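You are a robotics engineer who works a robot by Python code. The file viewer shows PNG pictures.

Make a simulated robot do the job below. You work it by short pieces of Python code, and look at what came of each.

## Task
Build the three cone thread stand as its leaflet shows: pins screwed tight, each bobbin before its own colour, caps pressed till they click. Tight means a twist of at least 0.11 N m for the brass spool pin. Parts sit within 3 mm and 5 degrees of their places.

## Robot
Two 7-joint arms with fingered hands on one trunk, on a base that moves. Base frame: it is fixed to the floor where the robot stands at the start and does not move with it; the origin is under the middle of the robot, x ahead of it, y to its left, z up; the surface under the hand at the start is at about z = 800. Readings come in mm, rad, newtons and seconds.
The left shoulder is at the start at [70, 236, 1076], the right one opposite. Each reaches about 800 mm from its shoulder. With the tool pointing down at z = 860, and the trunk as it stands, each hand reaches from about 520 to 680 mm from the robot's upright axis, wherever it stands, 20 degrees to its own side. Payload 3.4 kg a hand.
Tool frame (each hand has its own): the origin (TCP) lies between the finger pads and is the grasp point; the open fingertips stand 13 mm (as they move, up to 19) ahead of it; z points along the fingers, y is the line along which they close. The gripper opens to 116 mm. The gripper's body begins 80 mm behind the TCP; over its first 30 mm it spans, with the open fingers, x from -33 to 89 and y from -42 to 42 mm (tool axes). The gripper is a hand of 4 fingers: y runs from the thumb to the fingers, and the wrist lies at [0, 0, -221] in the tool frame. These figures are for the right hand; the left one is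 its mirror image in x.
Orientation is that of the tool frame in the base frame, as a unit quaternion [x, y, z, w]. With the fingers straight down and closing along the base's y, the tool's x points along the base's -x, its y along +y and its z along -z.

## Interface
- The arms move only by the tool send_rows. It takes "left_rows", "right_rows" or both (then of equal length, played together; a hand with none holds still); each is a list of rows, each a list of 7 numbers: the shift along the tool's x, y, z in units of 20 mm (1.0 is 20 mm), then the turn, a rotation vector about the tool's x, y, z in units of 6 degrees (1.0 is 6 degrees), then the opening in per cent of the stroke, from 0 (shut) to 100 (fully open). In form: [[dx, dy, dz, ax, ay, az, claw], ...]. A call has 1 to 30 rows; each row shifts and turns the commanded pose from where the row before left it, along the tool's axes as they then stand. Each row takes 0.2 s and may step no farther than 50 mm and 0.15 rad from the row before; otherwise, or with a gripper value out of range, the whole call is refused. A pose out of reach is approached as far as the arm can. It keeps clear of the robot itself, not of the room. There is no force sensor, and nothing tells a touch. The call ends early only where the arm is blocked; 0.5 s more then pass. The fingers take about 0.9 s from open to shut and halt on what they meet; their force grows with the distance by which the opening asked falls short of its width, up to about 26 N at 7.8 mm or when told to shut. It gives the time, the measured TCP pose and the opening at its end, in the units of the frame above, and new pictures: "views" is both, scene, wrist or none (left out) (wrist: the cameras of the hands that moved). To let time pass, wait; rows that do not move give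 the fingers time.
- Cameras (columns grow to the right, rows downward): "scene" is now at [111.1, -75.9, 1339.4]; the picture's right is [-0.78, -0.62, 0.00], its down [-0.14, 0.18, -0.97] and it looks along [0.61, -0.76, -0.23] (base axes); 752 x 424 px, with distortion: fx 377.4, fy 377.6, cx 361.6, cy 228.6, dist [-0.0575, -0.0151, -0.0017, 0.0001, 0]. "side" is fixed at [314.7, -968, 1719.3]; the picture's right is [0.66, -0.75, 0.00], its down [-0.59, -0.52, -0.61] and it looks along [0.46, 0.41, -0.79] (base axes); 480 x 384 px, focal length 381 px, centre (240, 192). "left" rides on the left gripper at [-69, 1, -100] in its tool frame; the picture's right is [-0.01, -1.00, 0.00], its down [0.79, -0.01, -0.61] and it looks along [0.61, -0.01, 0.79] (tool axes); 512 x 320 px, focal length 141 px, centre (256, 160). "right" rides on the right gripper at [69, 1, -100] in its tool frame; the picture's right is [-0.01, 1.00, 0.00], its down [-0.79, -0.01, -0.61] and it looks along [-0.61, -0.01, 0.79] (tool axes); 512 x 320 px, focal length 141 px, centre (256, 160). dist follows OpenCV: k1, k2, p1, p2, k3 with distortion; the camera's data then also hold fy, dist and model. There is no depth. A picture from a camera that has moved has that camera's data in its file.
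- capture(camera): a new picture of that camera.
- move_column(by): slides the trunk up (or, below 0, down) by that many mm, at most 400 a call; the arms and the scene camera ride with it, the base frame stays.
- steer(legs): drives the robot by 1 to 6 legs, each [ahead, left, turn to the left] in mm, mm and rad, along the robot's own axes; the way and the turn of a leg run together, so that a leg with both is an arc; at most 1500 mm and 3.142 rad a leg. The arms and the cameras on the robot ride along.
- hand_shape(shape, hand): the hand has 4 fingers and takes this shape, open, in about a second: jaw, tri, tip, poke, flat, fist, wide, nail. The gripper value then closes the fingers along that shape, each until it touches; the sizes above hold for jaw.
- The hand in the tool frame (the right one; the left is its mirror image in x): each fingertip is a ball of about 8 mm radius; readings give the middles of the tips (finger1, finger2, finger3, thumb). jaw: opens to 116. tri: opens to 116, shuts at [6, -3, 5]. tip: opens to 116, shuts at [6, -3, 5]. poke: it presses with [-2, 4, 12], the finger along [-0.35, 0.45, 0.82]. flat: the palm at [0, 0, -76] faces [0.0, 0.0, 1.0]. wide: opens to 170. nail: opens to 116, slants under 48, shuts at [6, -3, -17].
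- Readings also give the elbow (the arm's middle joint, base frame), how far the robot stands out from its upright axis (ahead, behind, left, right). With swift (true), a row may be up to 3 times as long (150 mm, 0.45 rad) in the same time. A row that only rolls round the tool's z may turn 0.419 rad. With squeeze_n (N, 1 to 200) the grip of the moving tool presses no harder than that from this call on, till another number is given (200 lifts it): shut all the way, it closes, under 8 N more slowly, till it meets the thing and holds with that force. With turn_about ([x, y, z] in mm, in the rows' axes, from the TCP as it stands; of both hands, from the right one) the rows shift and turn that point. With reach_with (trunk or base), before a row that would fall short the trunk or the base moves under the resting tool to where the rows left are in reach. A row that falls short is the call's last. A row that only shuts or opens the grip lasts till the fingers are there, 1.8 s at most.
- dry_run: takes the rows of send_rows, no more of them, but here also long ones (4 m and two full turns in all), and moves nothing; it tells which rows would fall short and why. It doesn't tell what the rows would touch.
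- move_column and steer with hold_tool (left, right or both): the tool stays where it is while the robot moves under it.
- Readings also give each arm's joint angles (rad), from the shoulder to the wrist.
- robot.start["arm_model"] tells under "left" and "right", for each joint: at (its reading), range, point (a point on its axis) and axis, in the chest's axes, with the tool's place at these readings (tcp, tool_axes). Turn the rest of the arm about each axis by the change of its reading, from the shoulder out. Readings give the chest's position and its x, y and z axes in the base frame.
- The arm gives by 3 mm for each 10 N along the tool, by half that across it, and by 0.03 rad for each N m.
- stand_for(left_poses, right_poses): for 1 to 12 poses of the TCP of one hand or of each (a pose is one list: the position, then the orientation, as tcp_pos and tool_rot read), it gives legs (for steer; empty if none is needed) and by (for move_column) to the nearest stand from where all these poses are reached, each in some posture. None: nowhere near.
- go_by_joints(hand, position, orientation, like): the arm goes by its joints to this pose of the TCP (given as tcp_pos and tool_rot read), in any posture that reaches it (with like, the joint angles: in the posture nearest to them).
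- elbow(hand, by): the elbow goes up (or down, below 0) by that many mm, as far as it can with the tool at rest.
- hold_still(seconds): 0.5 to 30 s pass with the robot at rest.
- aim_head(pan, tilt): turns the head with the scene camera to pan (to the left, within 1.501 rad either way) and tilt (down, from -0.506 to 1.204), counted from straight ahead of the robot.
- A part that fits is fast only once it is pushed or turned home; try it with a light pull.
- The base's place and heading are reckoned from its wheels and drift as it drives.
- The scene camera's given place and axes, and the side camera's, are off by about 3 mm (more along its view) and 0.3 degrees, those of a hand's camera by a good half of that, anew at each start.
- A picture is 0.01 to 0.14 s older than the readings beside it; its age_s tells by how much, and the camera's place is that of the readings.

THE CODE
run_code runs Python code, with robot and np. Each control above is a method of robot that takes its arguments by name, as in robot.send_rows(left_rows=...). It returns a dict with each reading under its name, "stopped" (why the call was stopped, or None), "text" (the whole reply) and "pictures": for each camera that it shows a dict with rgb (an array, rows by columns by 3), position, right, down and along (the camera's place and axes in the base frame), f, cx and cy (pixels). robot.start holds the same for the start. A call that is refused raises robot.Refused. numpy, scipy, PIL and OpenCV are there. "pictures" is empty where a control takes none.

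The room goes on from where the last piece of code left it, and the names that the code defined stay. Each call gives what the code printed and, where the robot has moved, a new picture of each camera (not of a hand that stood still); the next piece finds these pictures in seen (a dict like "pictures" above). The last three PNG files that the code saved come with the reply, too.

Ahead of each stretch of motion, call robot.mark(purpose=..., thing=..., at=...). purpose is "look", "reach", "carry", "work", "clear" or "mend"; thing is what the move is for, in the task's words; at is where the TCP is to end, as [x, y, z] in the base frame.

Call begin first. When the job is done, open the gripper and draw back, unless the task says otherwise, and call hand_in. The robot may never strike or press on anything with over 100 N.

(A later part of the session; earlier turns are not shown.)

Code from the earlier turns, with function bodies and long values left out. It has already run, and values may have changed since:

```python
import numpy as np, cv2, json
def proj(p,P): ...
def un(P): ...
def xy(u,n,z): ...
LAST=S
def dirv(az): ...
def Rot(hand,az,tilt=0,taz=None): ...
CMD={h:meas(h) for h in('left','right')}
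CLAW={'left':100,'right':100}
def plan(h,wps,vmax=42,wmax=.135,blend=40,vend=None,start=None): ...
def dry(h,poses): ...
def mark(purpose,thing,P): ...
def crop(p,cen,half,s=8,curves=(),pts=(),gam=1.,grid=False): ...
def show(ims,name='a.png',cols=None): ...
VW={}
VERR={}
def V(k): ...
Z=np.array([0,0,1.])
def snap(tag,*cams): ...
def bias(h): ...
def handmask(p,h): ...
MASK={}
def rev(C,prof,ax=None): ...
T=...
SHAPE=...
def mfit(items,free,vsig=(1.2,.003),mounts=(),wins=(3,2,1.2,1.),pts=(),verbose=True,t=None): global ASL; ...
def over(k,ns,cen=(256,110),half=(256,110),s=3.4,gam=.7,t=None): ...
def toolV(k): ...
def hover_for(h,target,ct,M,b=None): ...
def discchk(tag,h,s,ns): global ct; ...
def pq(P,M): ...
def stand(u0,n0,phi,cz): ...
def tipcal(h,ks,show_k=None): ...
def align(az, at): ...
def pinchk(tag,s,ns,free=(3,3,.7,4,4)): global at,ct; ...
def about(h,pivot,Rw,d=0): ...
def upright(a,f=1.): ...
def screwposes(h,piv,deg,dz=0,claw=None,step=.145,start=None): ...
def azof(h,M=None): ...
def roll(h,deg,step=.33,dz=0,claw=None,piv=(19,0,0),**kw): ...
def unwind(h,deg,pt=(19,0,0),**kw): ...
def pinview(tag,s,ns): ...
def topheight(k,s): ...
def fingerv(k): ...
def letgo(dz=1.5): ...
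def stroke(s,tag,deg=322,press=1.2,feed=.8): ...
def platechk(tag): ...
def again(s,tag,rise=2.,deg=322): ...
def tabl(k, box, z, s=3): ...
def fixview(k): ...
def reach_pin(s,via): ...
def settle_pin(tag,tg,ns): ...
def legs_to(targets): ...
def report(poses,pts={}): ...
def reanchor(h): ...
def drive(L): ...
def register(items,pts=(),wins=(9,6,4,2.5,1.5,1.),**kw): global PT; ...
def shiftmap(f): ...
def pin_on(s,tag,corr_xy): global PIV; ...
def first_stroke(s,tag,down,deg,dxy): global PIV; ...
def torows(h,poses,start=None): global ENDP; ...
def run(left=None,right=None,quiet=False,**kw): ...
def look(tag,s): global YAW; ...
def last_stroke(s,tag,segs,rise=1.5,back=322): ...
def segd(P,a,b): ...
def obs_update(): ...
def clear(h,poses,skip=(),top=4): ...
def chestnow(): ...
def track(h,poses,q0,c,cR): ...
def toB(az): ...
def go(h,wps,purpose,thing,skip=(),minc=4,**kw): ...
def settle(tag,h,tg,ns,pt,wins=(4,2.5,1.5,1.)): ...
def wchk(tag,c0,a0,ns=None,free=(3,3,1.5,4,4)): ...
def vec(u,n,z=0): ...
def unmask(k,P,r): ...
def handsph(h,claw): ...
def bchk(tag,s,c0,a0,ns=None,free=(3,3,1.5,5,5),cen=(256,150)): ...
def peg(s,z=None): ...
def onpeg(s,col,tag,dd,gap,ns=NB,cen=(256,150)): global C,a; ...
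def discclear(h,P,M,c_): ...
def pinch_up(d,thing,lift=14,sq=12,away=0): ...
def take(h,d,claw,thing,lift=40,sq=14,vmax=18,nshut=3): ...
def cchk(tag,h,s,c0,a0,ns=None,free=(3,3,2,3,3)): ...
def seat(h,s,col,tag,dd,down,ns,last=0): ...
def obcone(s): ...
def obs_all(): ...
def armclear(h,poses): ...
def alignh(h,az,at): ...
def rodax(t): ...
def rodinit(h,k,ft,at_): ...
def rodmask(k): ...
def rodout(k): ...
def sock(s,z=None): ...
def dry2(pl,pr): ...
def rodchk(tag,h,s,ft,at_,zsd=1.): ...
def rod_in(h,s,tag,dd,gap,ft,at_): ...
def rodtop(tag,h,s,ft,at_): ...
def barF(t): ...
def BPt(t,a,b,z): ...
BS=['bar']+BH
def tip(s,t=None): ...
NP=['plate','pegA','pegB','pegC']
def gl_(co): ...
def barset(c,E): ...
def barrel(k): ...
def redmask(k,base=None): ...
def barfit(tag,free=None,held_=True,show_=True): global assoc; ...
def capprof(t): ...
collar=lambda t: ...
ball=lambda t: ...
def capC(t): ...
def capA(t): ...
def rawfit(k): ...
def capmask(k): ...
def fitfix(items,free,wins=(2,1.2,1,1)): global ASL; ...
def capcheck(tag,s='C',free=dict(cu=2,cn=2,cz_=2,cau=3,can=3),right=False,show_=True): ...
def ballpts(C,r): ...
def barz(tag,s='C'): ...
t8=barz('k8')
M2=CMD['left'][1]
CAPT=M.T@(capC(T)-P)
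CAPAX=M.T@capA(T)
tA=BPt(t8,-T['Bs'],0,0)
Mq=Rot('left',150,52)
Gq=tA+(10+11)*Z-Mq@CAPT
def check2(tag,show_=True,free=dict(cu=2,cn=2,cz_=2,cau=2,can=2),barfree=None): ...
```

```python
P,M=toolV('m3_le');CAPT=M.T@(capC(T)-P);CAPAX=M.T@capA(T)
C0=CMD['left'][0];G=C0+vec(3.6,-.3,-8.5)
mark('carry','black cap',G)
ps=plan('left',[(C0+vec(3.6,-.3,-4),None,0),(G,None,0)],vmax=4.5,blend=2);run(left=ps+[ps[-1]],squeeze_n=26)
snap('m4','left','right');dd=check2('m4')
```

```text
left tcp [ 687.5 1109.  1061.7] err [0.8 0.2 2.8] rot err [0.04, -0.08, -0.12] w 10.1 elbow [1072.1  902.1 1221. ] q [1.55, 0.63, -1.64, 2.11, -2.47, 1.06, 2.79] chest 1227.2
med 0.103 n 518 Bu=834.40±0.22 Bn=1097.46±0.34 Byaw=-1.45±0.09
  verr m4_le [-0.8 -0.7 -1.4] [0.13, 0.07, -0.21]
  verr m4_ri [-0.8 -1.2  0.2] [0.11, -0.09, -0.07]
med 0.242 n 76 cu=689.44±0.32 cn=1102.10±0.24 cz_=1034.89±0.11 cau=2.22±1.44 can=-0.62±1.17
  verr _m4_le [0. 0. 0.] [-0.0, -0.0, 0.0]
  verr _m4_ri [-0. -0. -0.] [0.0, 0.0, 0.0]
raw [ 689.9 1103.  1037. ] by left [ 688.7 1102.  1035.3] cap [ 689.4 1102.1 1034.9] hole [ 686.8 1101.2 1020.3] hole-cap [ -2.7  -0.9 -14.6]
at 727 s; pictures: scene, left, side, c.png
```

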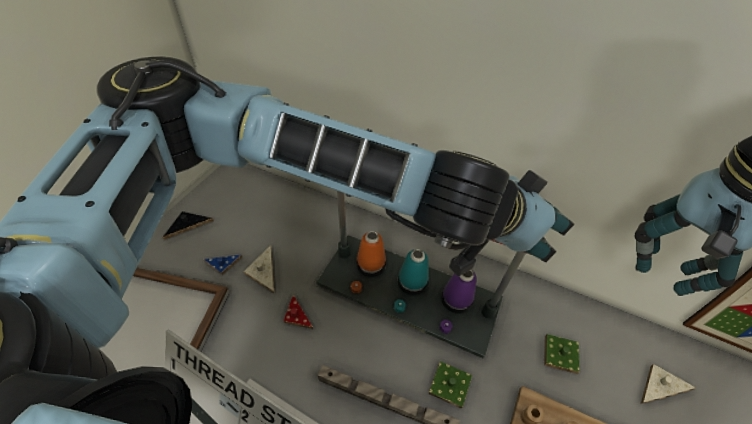

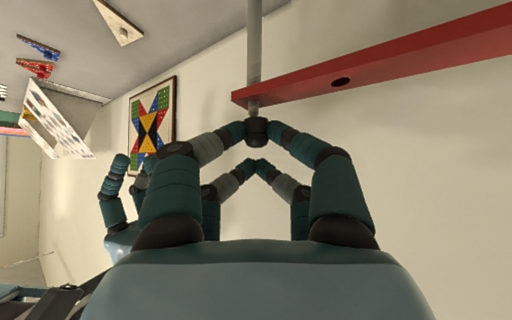

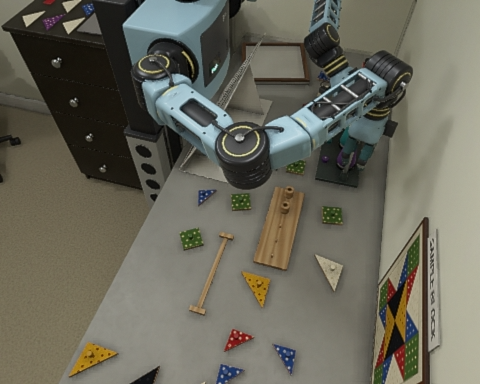

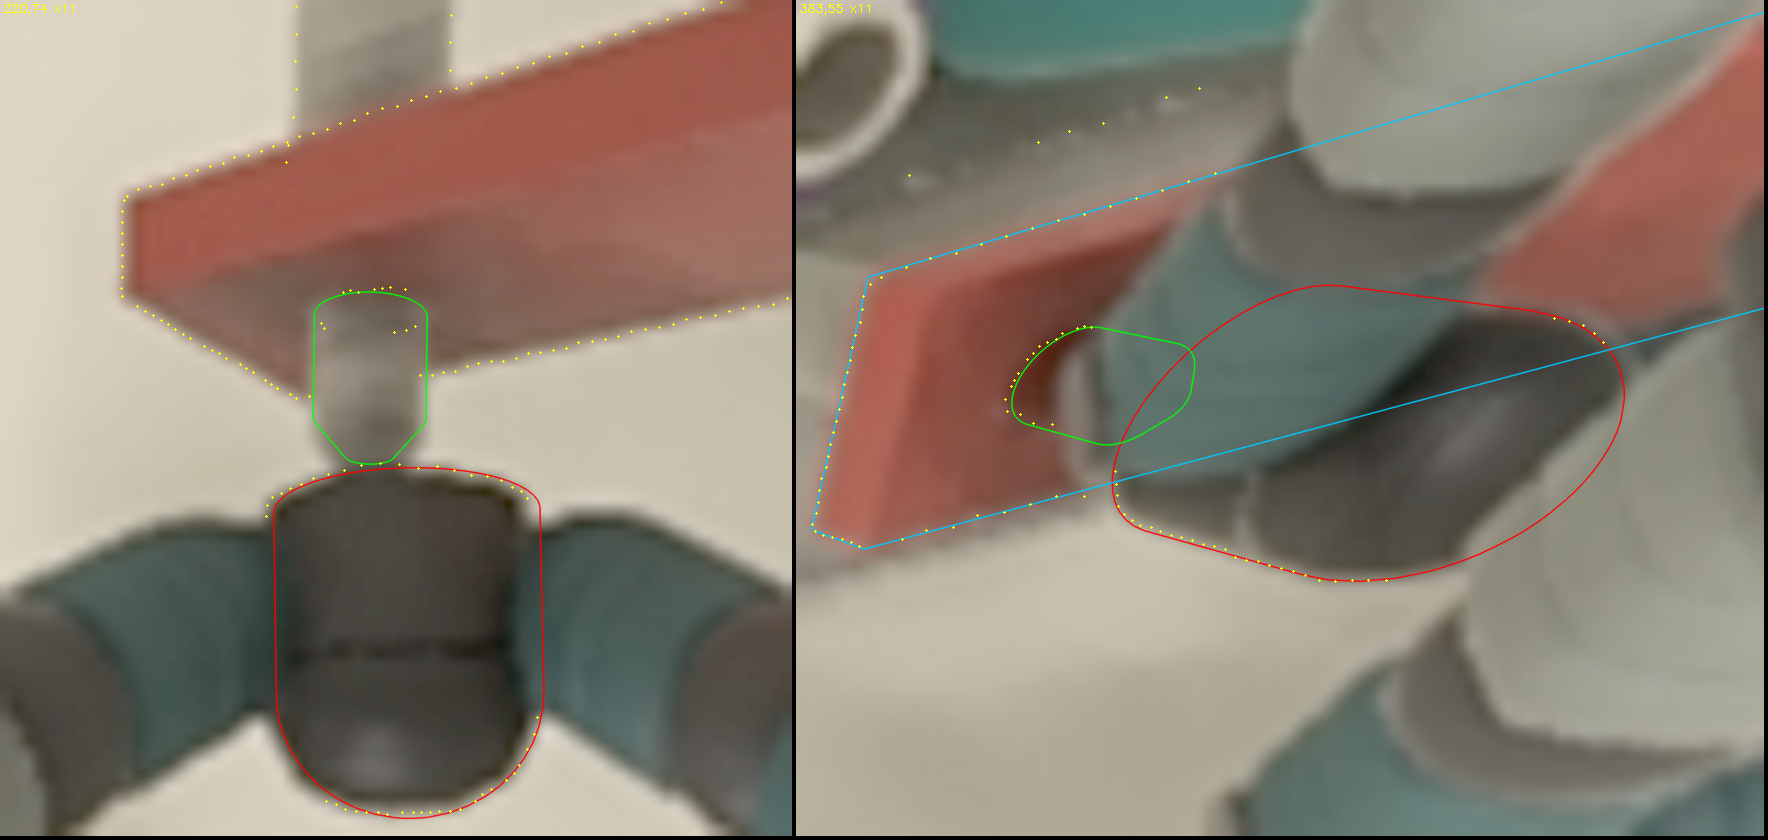

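```python
C0=CMD['left'][0];G=C0+vec(-2.2,-.8,-6)
mark('carry','black cap',G)
Mq=CMD['left'][1]
run(left=[(C0+vec(-1.6,-.6,-.4),Mq,0),(C0+vec(-2.2,-.8,-1.5),Mq,0),(C0+vec(-2.2,-.8,-3.8),Mq,0),(G,Mq,0)])
print(LAST['left_fingertips'])
snap('m5','left','right');dd=check2('m5')
```

```text
left tcp [ 684.5 1108.2 1054. ] err [0.2 0.2 1.1] rot err [0.02, -0.08, -0.19] w 10.1 elbow [1073.6  901.8 1215. ] q [1.53, 0.62, -1.65, 2.1, -2.49, 1.06, 2.8] chest 1227.1
[[-18.9, 12.7, 2.9], [18.9, 5.9, 4.1], [19.1, -5.0, 4.0], [-20.5, -13.9, 3.3]]
med 0.102 n 454 Bu=834.76±0.21 Bn=1096.93±0.34 Byaw=-1.45±0.09
  verr m5_le [-0.3  0.1 -0.7] [0.12, 0.06, -0.18]
  verr m5_ri [-1.1 -0.2  0.4] [0.24, -0.05, -0.02]
med 0.213 n 69 cu=687.47±0.32 cn=1101.37±0.27 cz_=1028.04±0.11 cau=1.38±1.43 can=-0.43±1.27
  verr _m5_le [0. 0. 0.] [-0.0, -0.0, 0.0]
  verr _m5_ri [-0. -0. -0.] [0.0, 0.0, 0.0]
raw [ 686.9 1102.2 1029.3] by left [ 686.3 1102.  1028.3] cap [ 687.5 1101.4 1028. ] hole [ 687.1 1100.7 1020.3] hole-cap [-0.3 -0.7 -7.7]
at 729 s; pictures: scene, left, side, c.png
```

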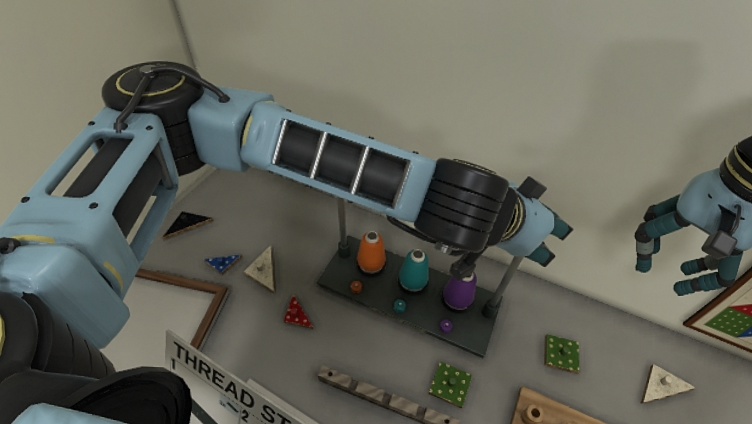

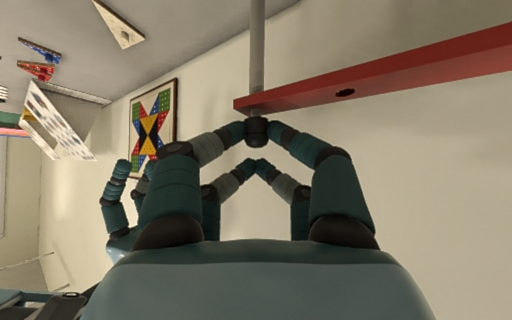

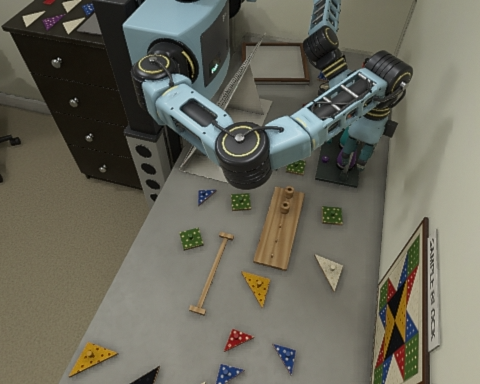

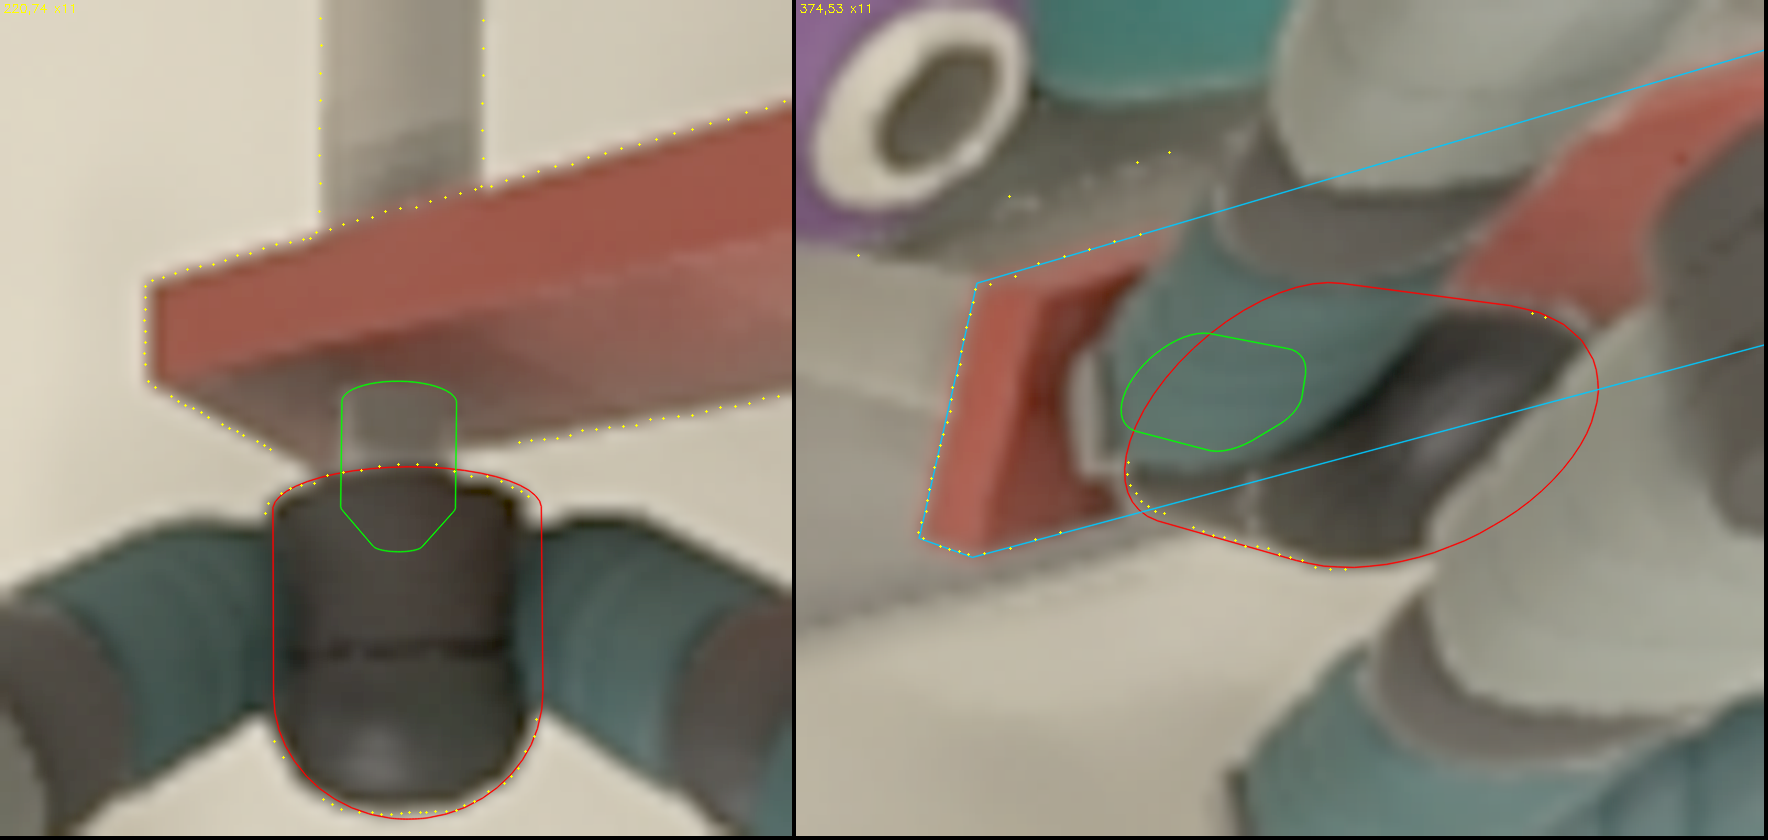

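```python
C0=CMD['left'][0];G=C0+vec(0,-.2,-7.5)
mark('work','black cap',G)
run(left=plan('left',[(G,None,0)],vmax=3.5))
print(LAST['left_fingertips'])
snap('m6','left','right');dd=check2('m6')
```

```text
left tcp [ 684.4 1107.7 1048.8] err [ 0.1 -0.   3.2] rot err [-0.04, -0.05, -0.13] w 10.1 elbow [1070.1  901.5 1212.2] q [1.52, 0.62, -1.65, 2.1, -2.51, 1.06, 2.81] chest 1227.2
[[-18.9, 12.7, 2.9], [18.9, 5.9, 4.1], [19.1, -5.0, 4.0], [-20.5, -13.9, 3.3]]
med 0.109 n 432 Bu=834.61±0.22 Bn=1096.72±0.35 Byaw=-1.44±0.09
  verr m6_le [ 0.2 -1.2 -1.2] [-0.02, -0.06, -0.05]
  verr m6_ri [-0.7 -0.8  0.5] [0.13, -0.03, -0.03]
med 0.26 n 62 cu=686.87±0.29 cn=1100.39±0.24 cz_=1022.72±0.11 cau=0.78±1.60 can=-0.27±1.46
  verr _m6_le [-0.  0.  0.] [-0.0, 0.0, 0.0]
  verr _m6_ri [ 0. -0. -0.] [0.0, 0.0, 0.0]
raw [ 686.8 1101.7 1024.1] by left [ 686.9 1100.4 1022.9] cap [ 686.9 1100.4 1022.7] hole [ 687.  1100.4 1020.3] hole-cap [ 0.1  0.  -2.4]
at 730 s; pictures: scene, left, side, c.png
```

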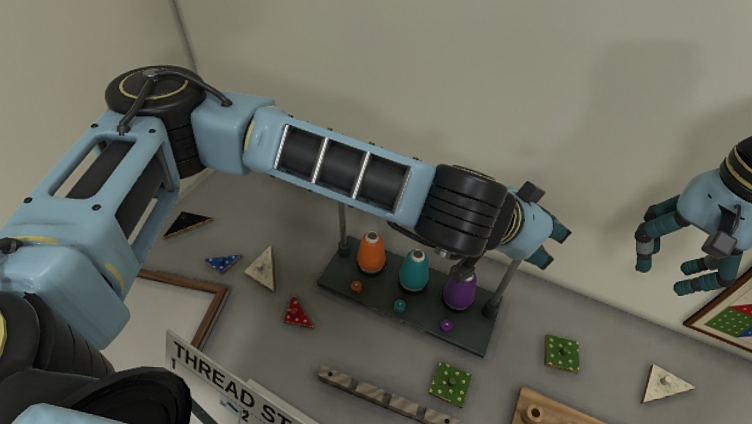

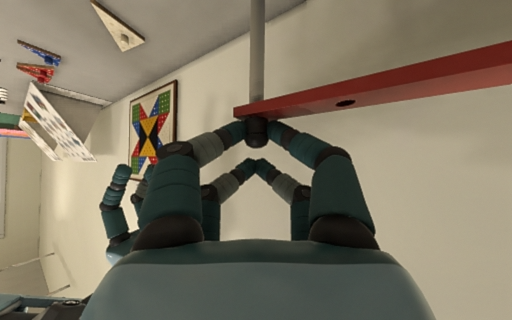

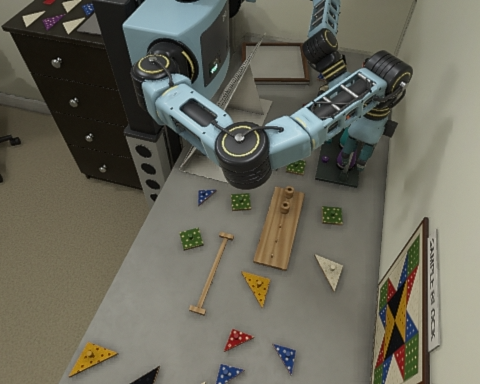

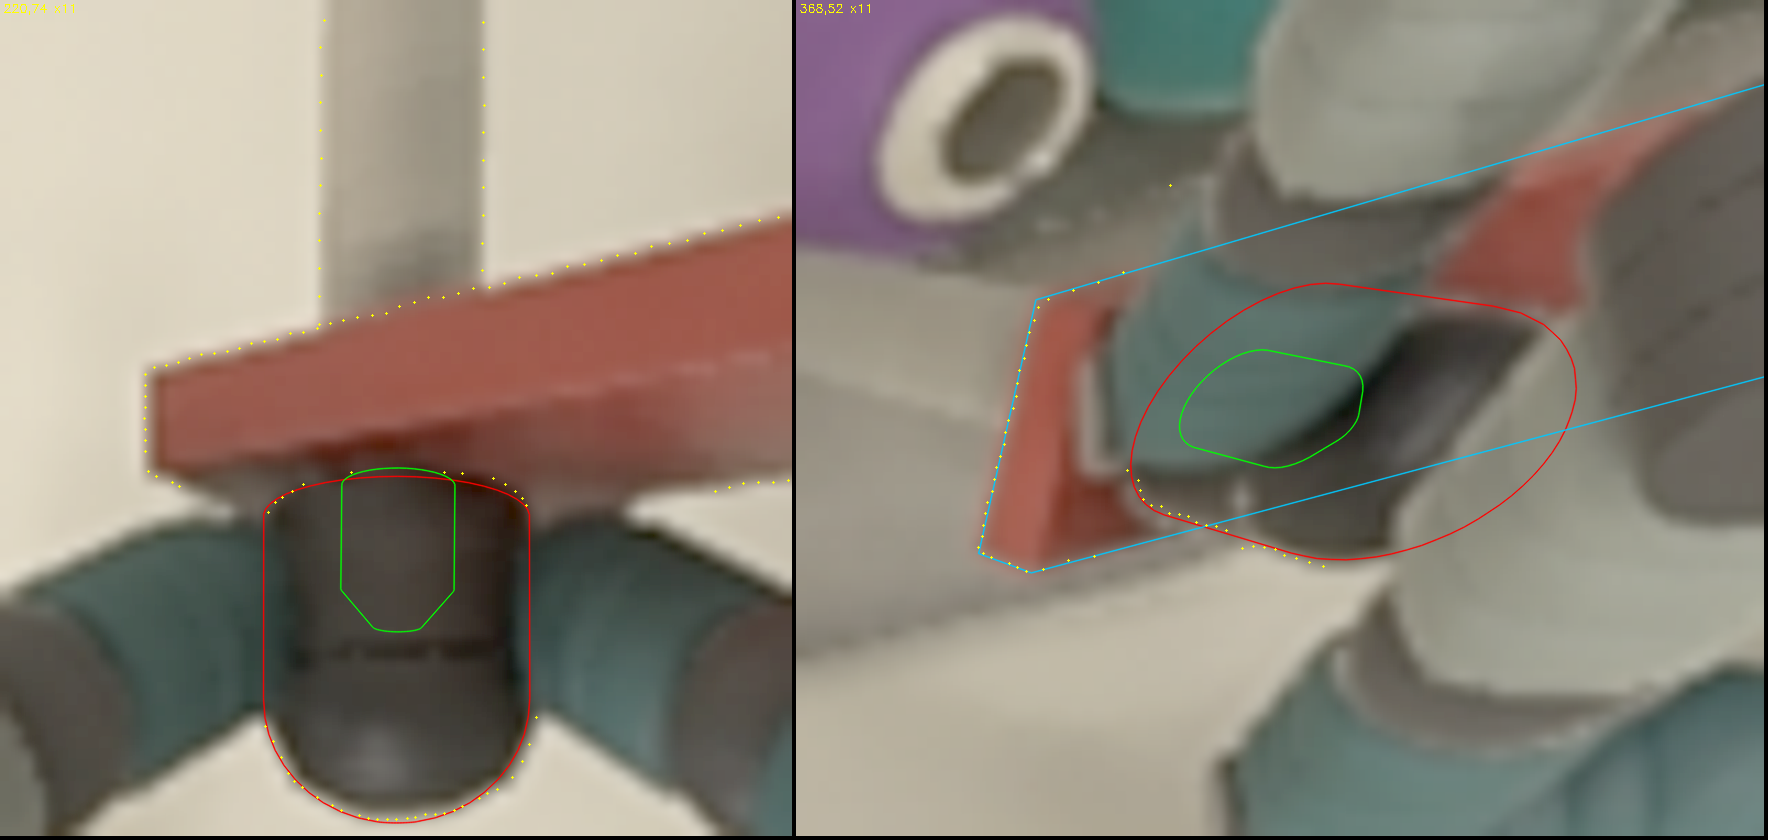

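```python
C0=CMD['left'][0];hz=dirv(330);print(un(xy(0,0,0)+hz)-un(xy(0,0,0)),CMD['left'][1][:,2]@hz)
G=C0-6*Z+1.8*hz
mark('work','black cap',G)
ps=plan('left',[(G,None,0)],vmax=2.2);run(left=ps+[ps[-1]])
print(LAST['left_fingertips'])
snap('m7','left','right');dd=check2('m7',show_=False)
show([crop(V(k),(256,118),(30,30),13,gam=.45) for k in ('m6_le','m7_le')],'c.png',2)
```

```text
[-0.5  0.9  0. ] 0.787997573149093
left tcp [ 684.7 1107.3 1048.3] err [ 1.4 -2.   8.8] rot err [0.08, 0.18, 0.02] w 10.2 elbow [1070.7  902.1 1208.4] q [1.51, 0.62, -1.65, 2.09, -2.52, 1.06, 2.81] chest 1227.7
[[-18.9, 12.7, 2.9], [18.9, 5.9, 4.1], [19.1, -5.0, 4.0], [-18.0, -13.7, 4.0]]
med 0.1 n 443 Bu=834.49±0.21 Bn=1097.05±0.35 Byaw=-1.43±0.09
  verr m7_le [-0.1 -1.  -1.7] [-0.09, 0.25, 0.09]
  verr m7_ri [ 0.4 -2.1  0.3] [0.01, 0.04, -0.01]
med 0.243 n 56 cu=686.70±0.31 cn=1101.88±0.34 cz_=1021.65±0.12 cau=2.89±1.51 can=-1.03±1.68
  verr _m7_le [-0.  0.  0.] [-0.0, -0.0, -0.0]
  verr _m7_ri [ 0. -0.  0.] [0.0, -0.0, 0.0]
raw [ 687.2 1101.4 1023.5] by left [ 687.  1100.6 1022.1] cap [ 686.7 1101.9 1021.6] hole [ 686.9 1100.7 1020.3] hole-cap [ 0.2 -1.1 -1.3]
at 731 s; pictures: scene, side, c.png
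```

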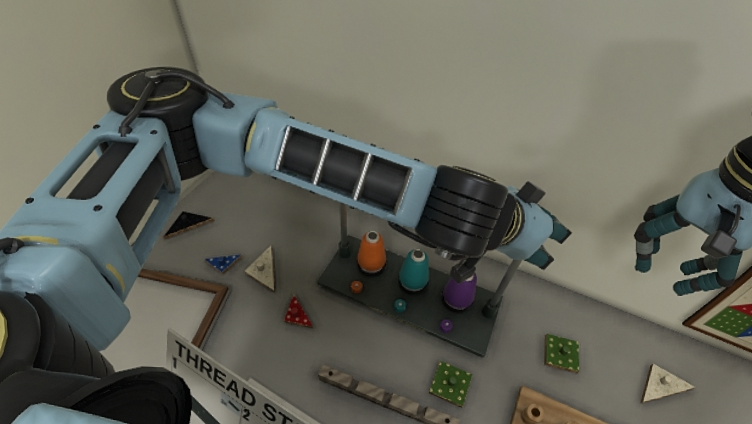

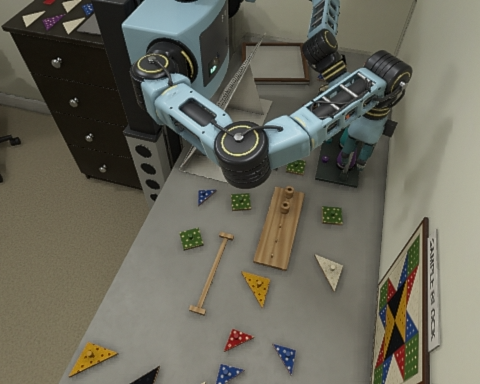

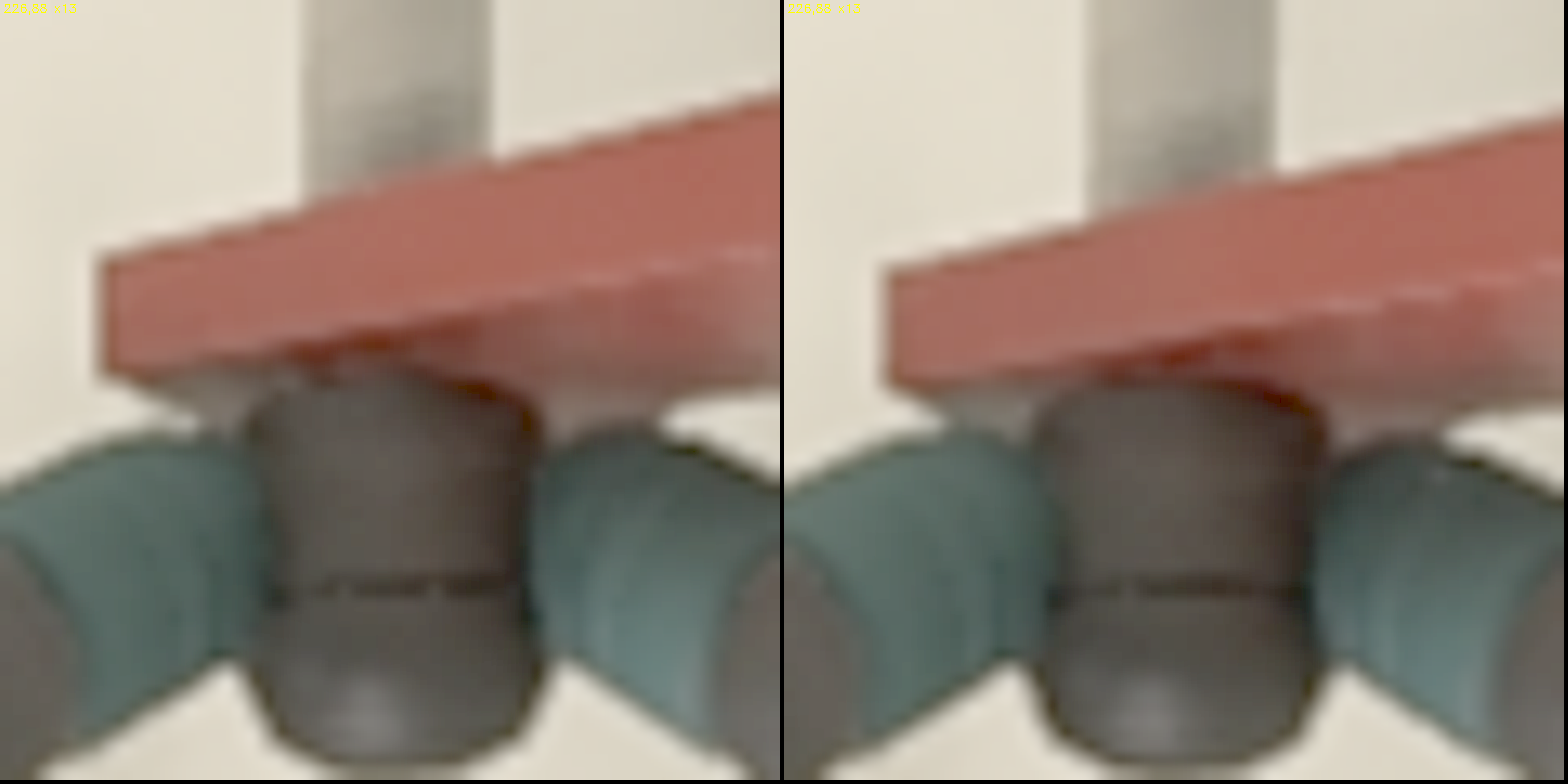

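```python
G=CMD['left'][0]+12.2*Z-1.8*hz
mark('work','black cap',G)
ps=plan('left',[(G,None,0)],vmax=4.5);run(left=ps+[ps[-1]])
print(LAST['left_fingertips'])
snap('m8','left','right','scene');dd=check2('m8',show_=False,barfree=dict(Bu=1,Bn=1,Byaw=.2,Bz=2,Bp=1))
show([crop(V(k),(256,118),(30,30),11,gam=.45) for k in ('m7_le','m8_le')]+[crop(V(k),(405,90),(36,30),9,gam=.45) for k in ('m7_ri','m8_ri')],'c.png',2)
```

```text
left tcp [ 684.9 1107.1 1054.5] err [ 0.6 -0.7  2.7] rot err [0.04, -0.05, -0.04] w 10.1 elbow [1074.8  901.3 1212.8] q [1.52, 0.62, -1.64, 2.11, -2.5, 1.07, 2.8] chest 1225.6
[[-18.9, 12.7, 2.9], [18.9, 5.9, 4.1], [19.1, -5.0, 4.0], [-18.8, -13.6, 3.6]]
med 0.11 n 307 Bu=836.72±0.65 Bn=1096.72±0.69 Byaw=-1.41±0.18 Bz=1020.10±0.52 Bp=-0.39±0.17
  verr m8_le [-0.1 -0.7  3.4] [-0.02, -0.06, -0.02]
  verr m8_ri [ 0.1 -1.7 -4.1] [0.14, -0.15, -0.0]
med 0.167 n 62 cu=687.61±0.25 cn=1100.13±0.20 cz_=1032.70±0.12 cau=2.88±1.29 can=-1.81±1.43
  verr _m8_le [-0.  0. -0.] [0.0, 0.0, -0.0]
  verr _m8_ri [ 0. -0.  0.] [0.0, -0.0, 0.0]
raw [ 687.3 1101.1 1029.7] by left [ 687.2 1100.5 1033.2] cap [ 687.6 1100.1 1032.7] hole [ 689.1 1100.3 1021.1] hole-cap [  1.5   0.2 -11.6]
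at 733 s; pictures: scene, left, side, c.png
```

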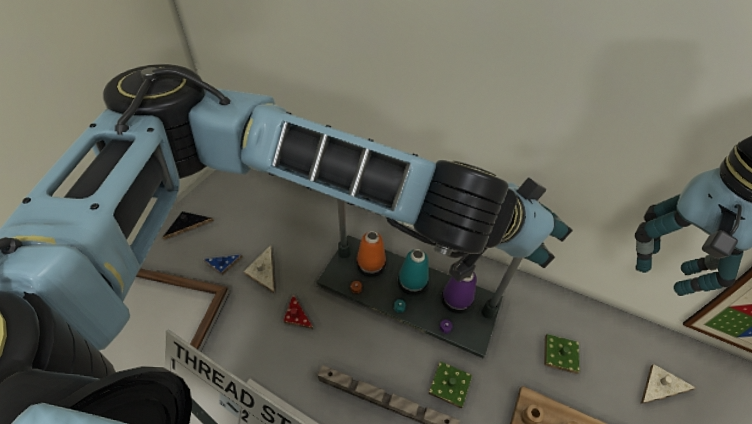

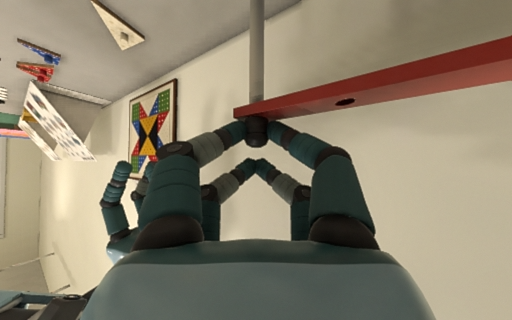

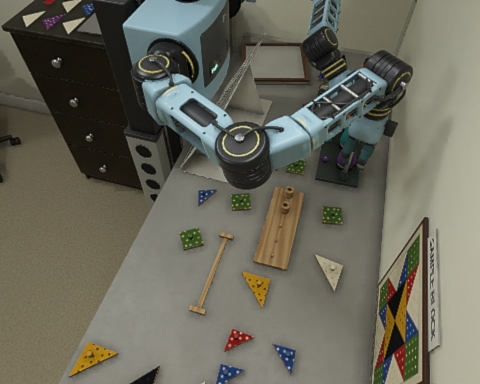

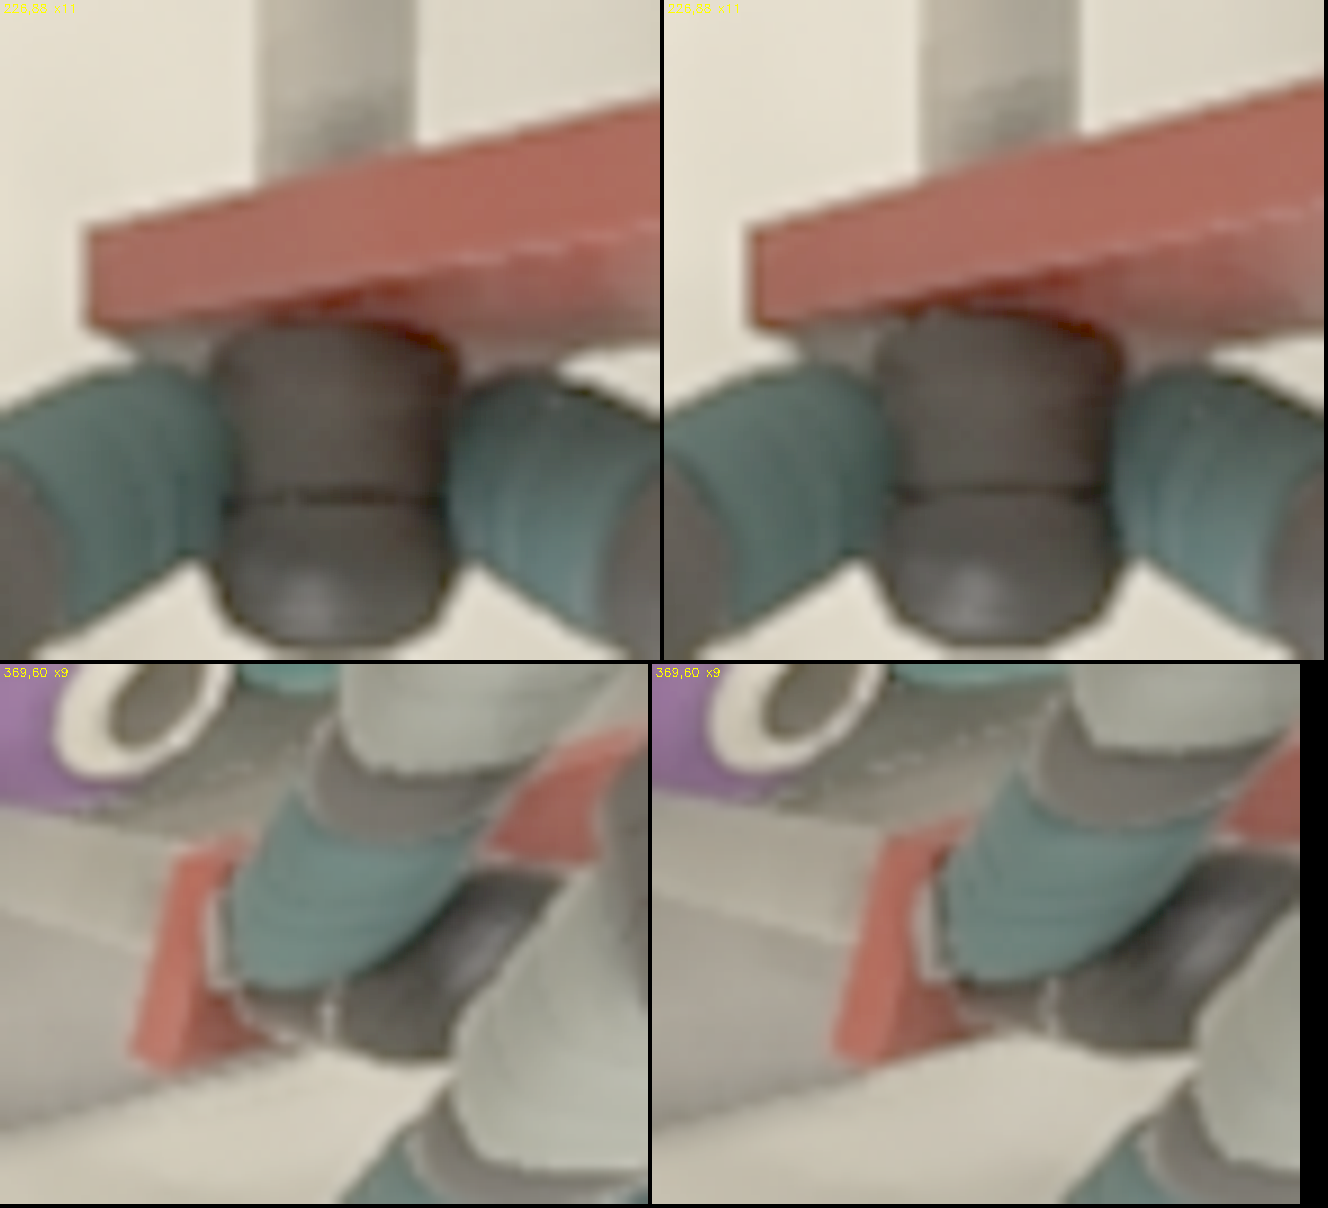

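```python
print(un(CMD['left'][0]))
G=CMD['left'][0]-7*Z+.6*hz
mark('work','black cap',G)
ps=plan('left',[(G,None,0)],vmax=4.5);run(left=ps)
print(LAST['left_fingertips'])
snap('m9','left','right','scene');dd=check2('m9',show_=False,barfree=dict(Bu=1,Bn=1,Byaw=.2,Bz=2,Bp=1))
show([crop(V(k),(256,100),(200,60),3.5,gam=.6) for k in ('m6_le','m9_le')],'c.png',1)
```

```text
[ 684.3 1107.8 1051.8]
left tcp [ 684.  1108.3 1047.6] err [ 0.  -0.   2.8] rot err [0.09, 0.03, -0.13] w 10.8 elbow [1074.8  902.2 1210. ] q [1.5, 0.62, -1.64, 2.1, -2.52, 1.06, 2.8] chest 1228.5
[[-18.9, 12.7, 2.9], [18.9, 5.9, 4.1], [19.1, -5.0, 4.0], [-18.2, -13.3, 3.8]]
med 0.101 n 434 Bu=834.81±0.25 Bn=1096.78±0.53 Byaw=-1.39±0.16 Bz=1021.17±0.88 Bp=0.09±0.13
  verr m9_le [ 0.6 -1.4 -0.4] [-0.04, 0.03, -0.01]
  verr m9_ri [-0.  -1.1  0.1] [0.13, -0.0, 0.01]
med 0.226 n 65 cu=687.45±0.20 cn=1100.66±0.20 cz_=1022.05±0.12 cau=1.68±1.09 can=-0.17±1.35
  verr _m9_le [-0.  0. -0.] [0.0, 0.0, -0.0]
  verr _m9_ri [ 0. -0.  0.] [0.0, -0.0, 0.0]
raw [ 686.4 1102.3 1022.8] by left [ 686.9 1100.9 1022.5] cap [ 687.4 1100.7 1022.1] hole [ 687.2 1100.4 1020.9] hole-cap [-0.3 -0.3 -1.1]
at 734 s; pictures: scene, left, side, c.png
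```

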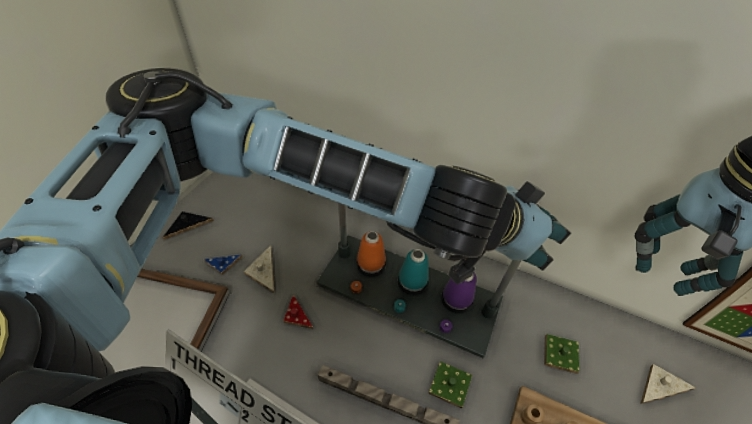

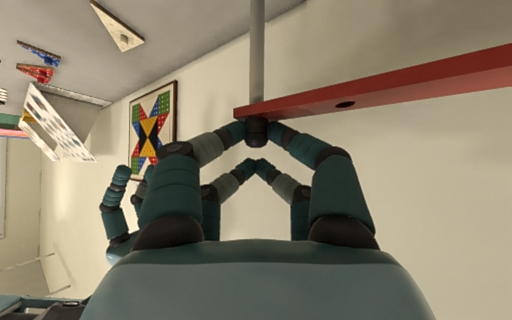

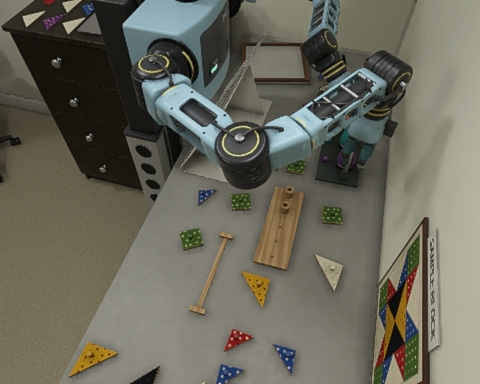

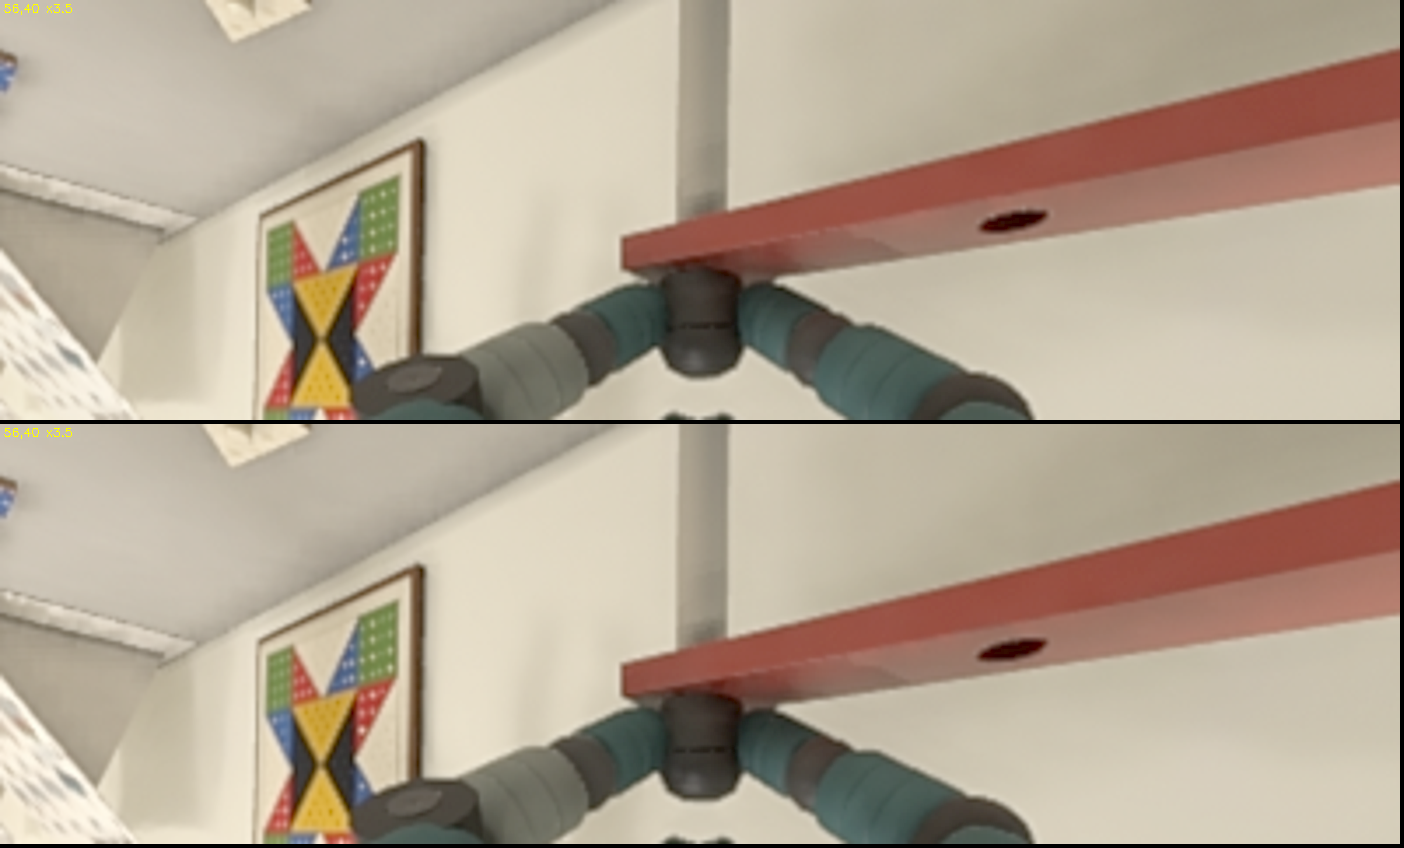

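```python
P0,M0=CMD['left'];P1=P0+1.8*Z-.4*hz
ps0=[(P1,M0,0),(P1+.3*Z,M0,26),(P1+1*Z,M0,28)]
Me=Rot('left',160,42);Pe=xy(1030,1025,1135)
pl=plan('left',[(P1-M0[:,2]*38+22*Z,M0,30),(xy(830,1045,1130),Rot('left',153,49),60),(Pe,Me,80)],vmax=40,blend=35,start=ps0[-1])
Pr,Mr=CMD['right'];Pre=xy(480,1020,1125)
pr=plan('right',[(Pre,Mr,80)],vmax=14)
print(len(pl),len(pr));clear('left',pl[2:]);ml_=armclear('left',pl);clear('right',pr);mr_=armclear('right',pr)
a_=dry('left',ps0+pl).split('\n')[0];b_=dry('right',pr).split('\n')[0];print(a_,b_)
print([un(p_[0]).round().tolist() for p_ in pl[:4]])
assert 'every' in a_ and 'every' in b_ and min(ml_,mr_)>15
mark('clear','black cap',Pe)
run(left=ps0+pl,right=[(Pr,Mr,CLAW['right'])]*3+pr)
snap('f','left','right','scene','side')
show([crop(V('f_sc'),(425,262),(130,115),5,gam=.7)],'c.png',1)
```

```text
12 10
 clear [('bar', (49.7, 0, [-19.0, -30.0, 5.0])), ('rodA', (65.3, 0, [-19.0, 30.0, 5.0])), ('rodC', (88.2, 5, [-19.0, -48.0, 5.0])), ('wall', (123.6, 0, [19.0, -30.0, 5.0]))]
 arm [('leaf', (102, 0, 3)), ('strut', (123, 0, 1)), ('endwall', (135, 8, 7))] max ik err 0.0 end q [1.74, 1.84, -1.45, 2.37, -1.55, 1.09, 1.8] elbow [1212.9  621.9 1223.4]
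 clear [('wall', (81.1, 0, [-42.0, 13.0, -117.0])), ('bar', (116.2, 0, [19.0, 33.0, -13.0])), ('rodA', (122.1, 0, [19.0, 38.0, -22.0])), ('coneA', (238.6, 0, [19.0, 24.0, 5.0]))]
 arm [('leaf', (164, 0, 1)), ('leaf2', (230, 9, 0)), ('rodA', (254, 0, 15))] max ik err 0.0 end q [1.62, 0.96, -1.26, 1.91, 1.72, -1.89, -0.34] elbow [ 259.1  834.8 1247. ]
every row is in reach every row is in reach
[[689.0, 1100.0, 1061.0], [701.0, 1085.0, 1085.0], [730.0, 1073.0, 1101.0], [767.0, 1063.0, 1112.0]]
left tcp [1031.3 1026.2 1137.6] err [1.3 1.1 2.7] rot err [-0.06, 0.01, -0.12] w 92.1 elbow [1208.1  619.7 1221.8] q [1.78, 1.84, -1.47, 2.35, -1.54, 1.1, 1.78] chest 1226.9
right tcp [ 480.5 1021.  1124.5] err [ 0.5  1.1 -0.4] rot err [0.01, 0.04, 0.06] w 94.6 elbow [ 255.6  833.6 1251.6] q [1.65, 0.95, -1.29, 1.91, 1.73, -1.88, -0.33] chest 1226.9
at 739 s; pictures: scene, right, left, side, c.png
```

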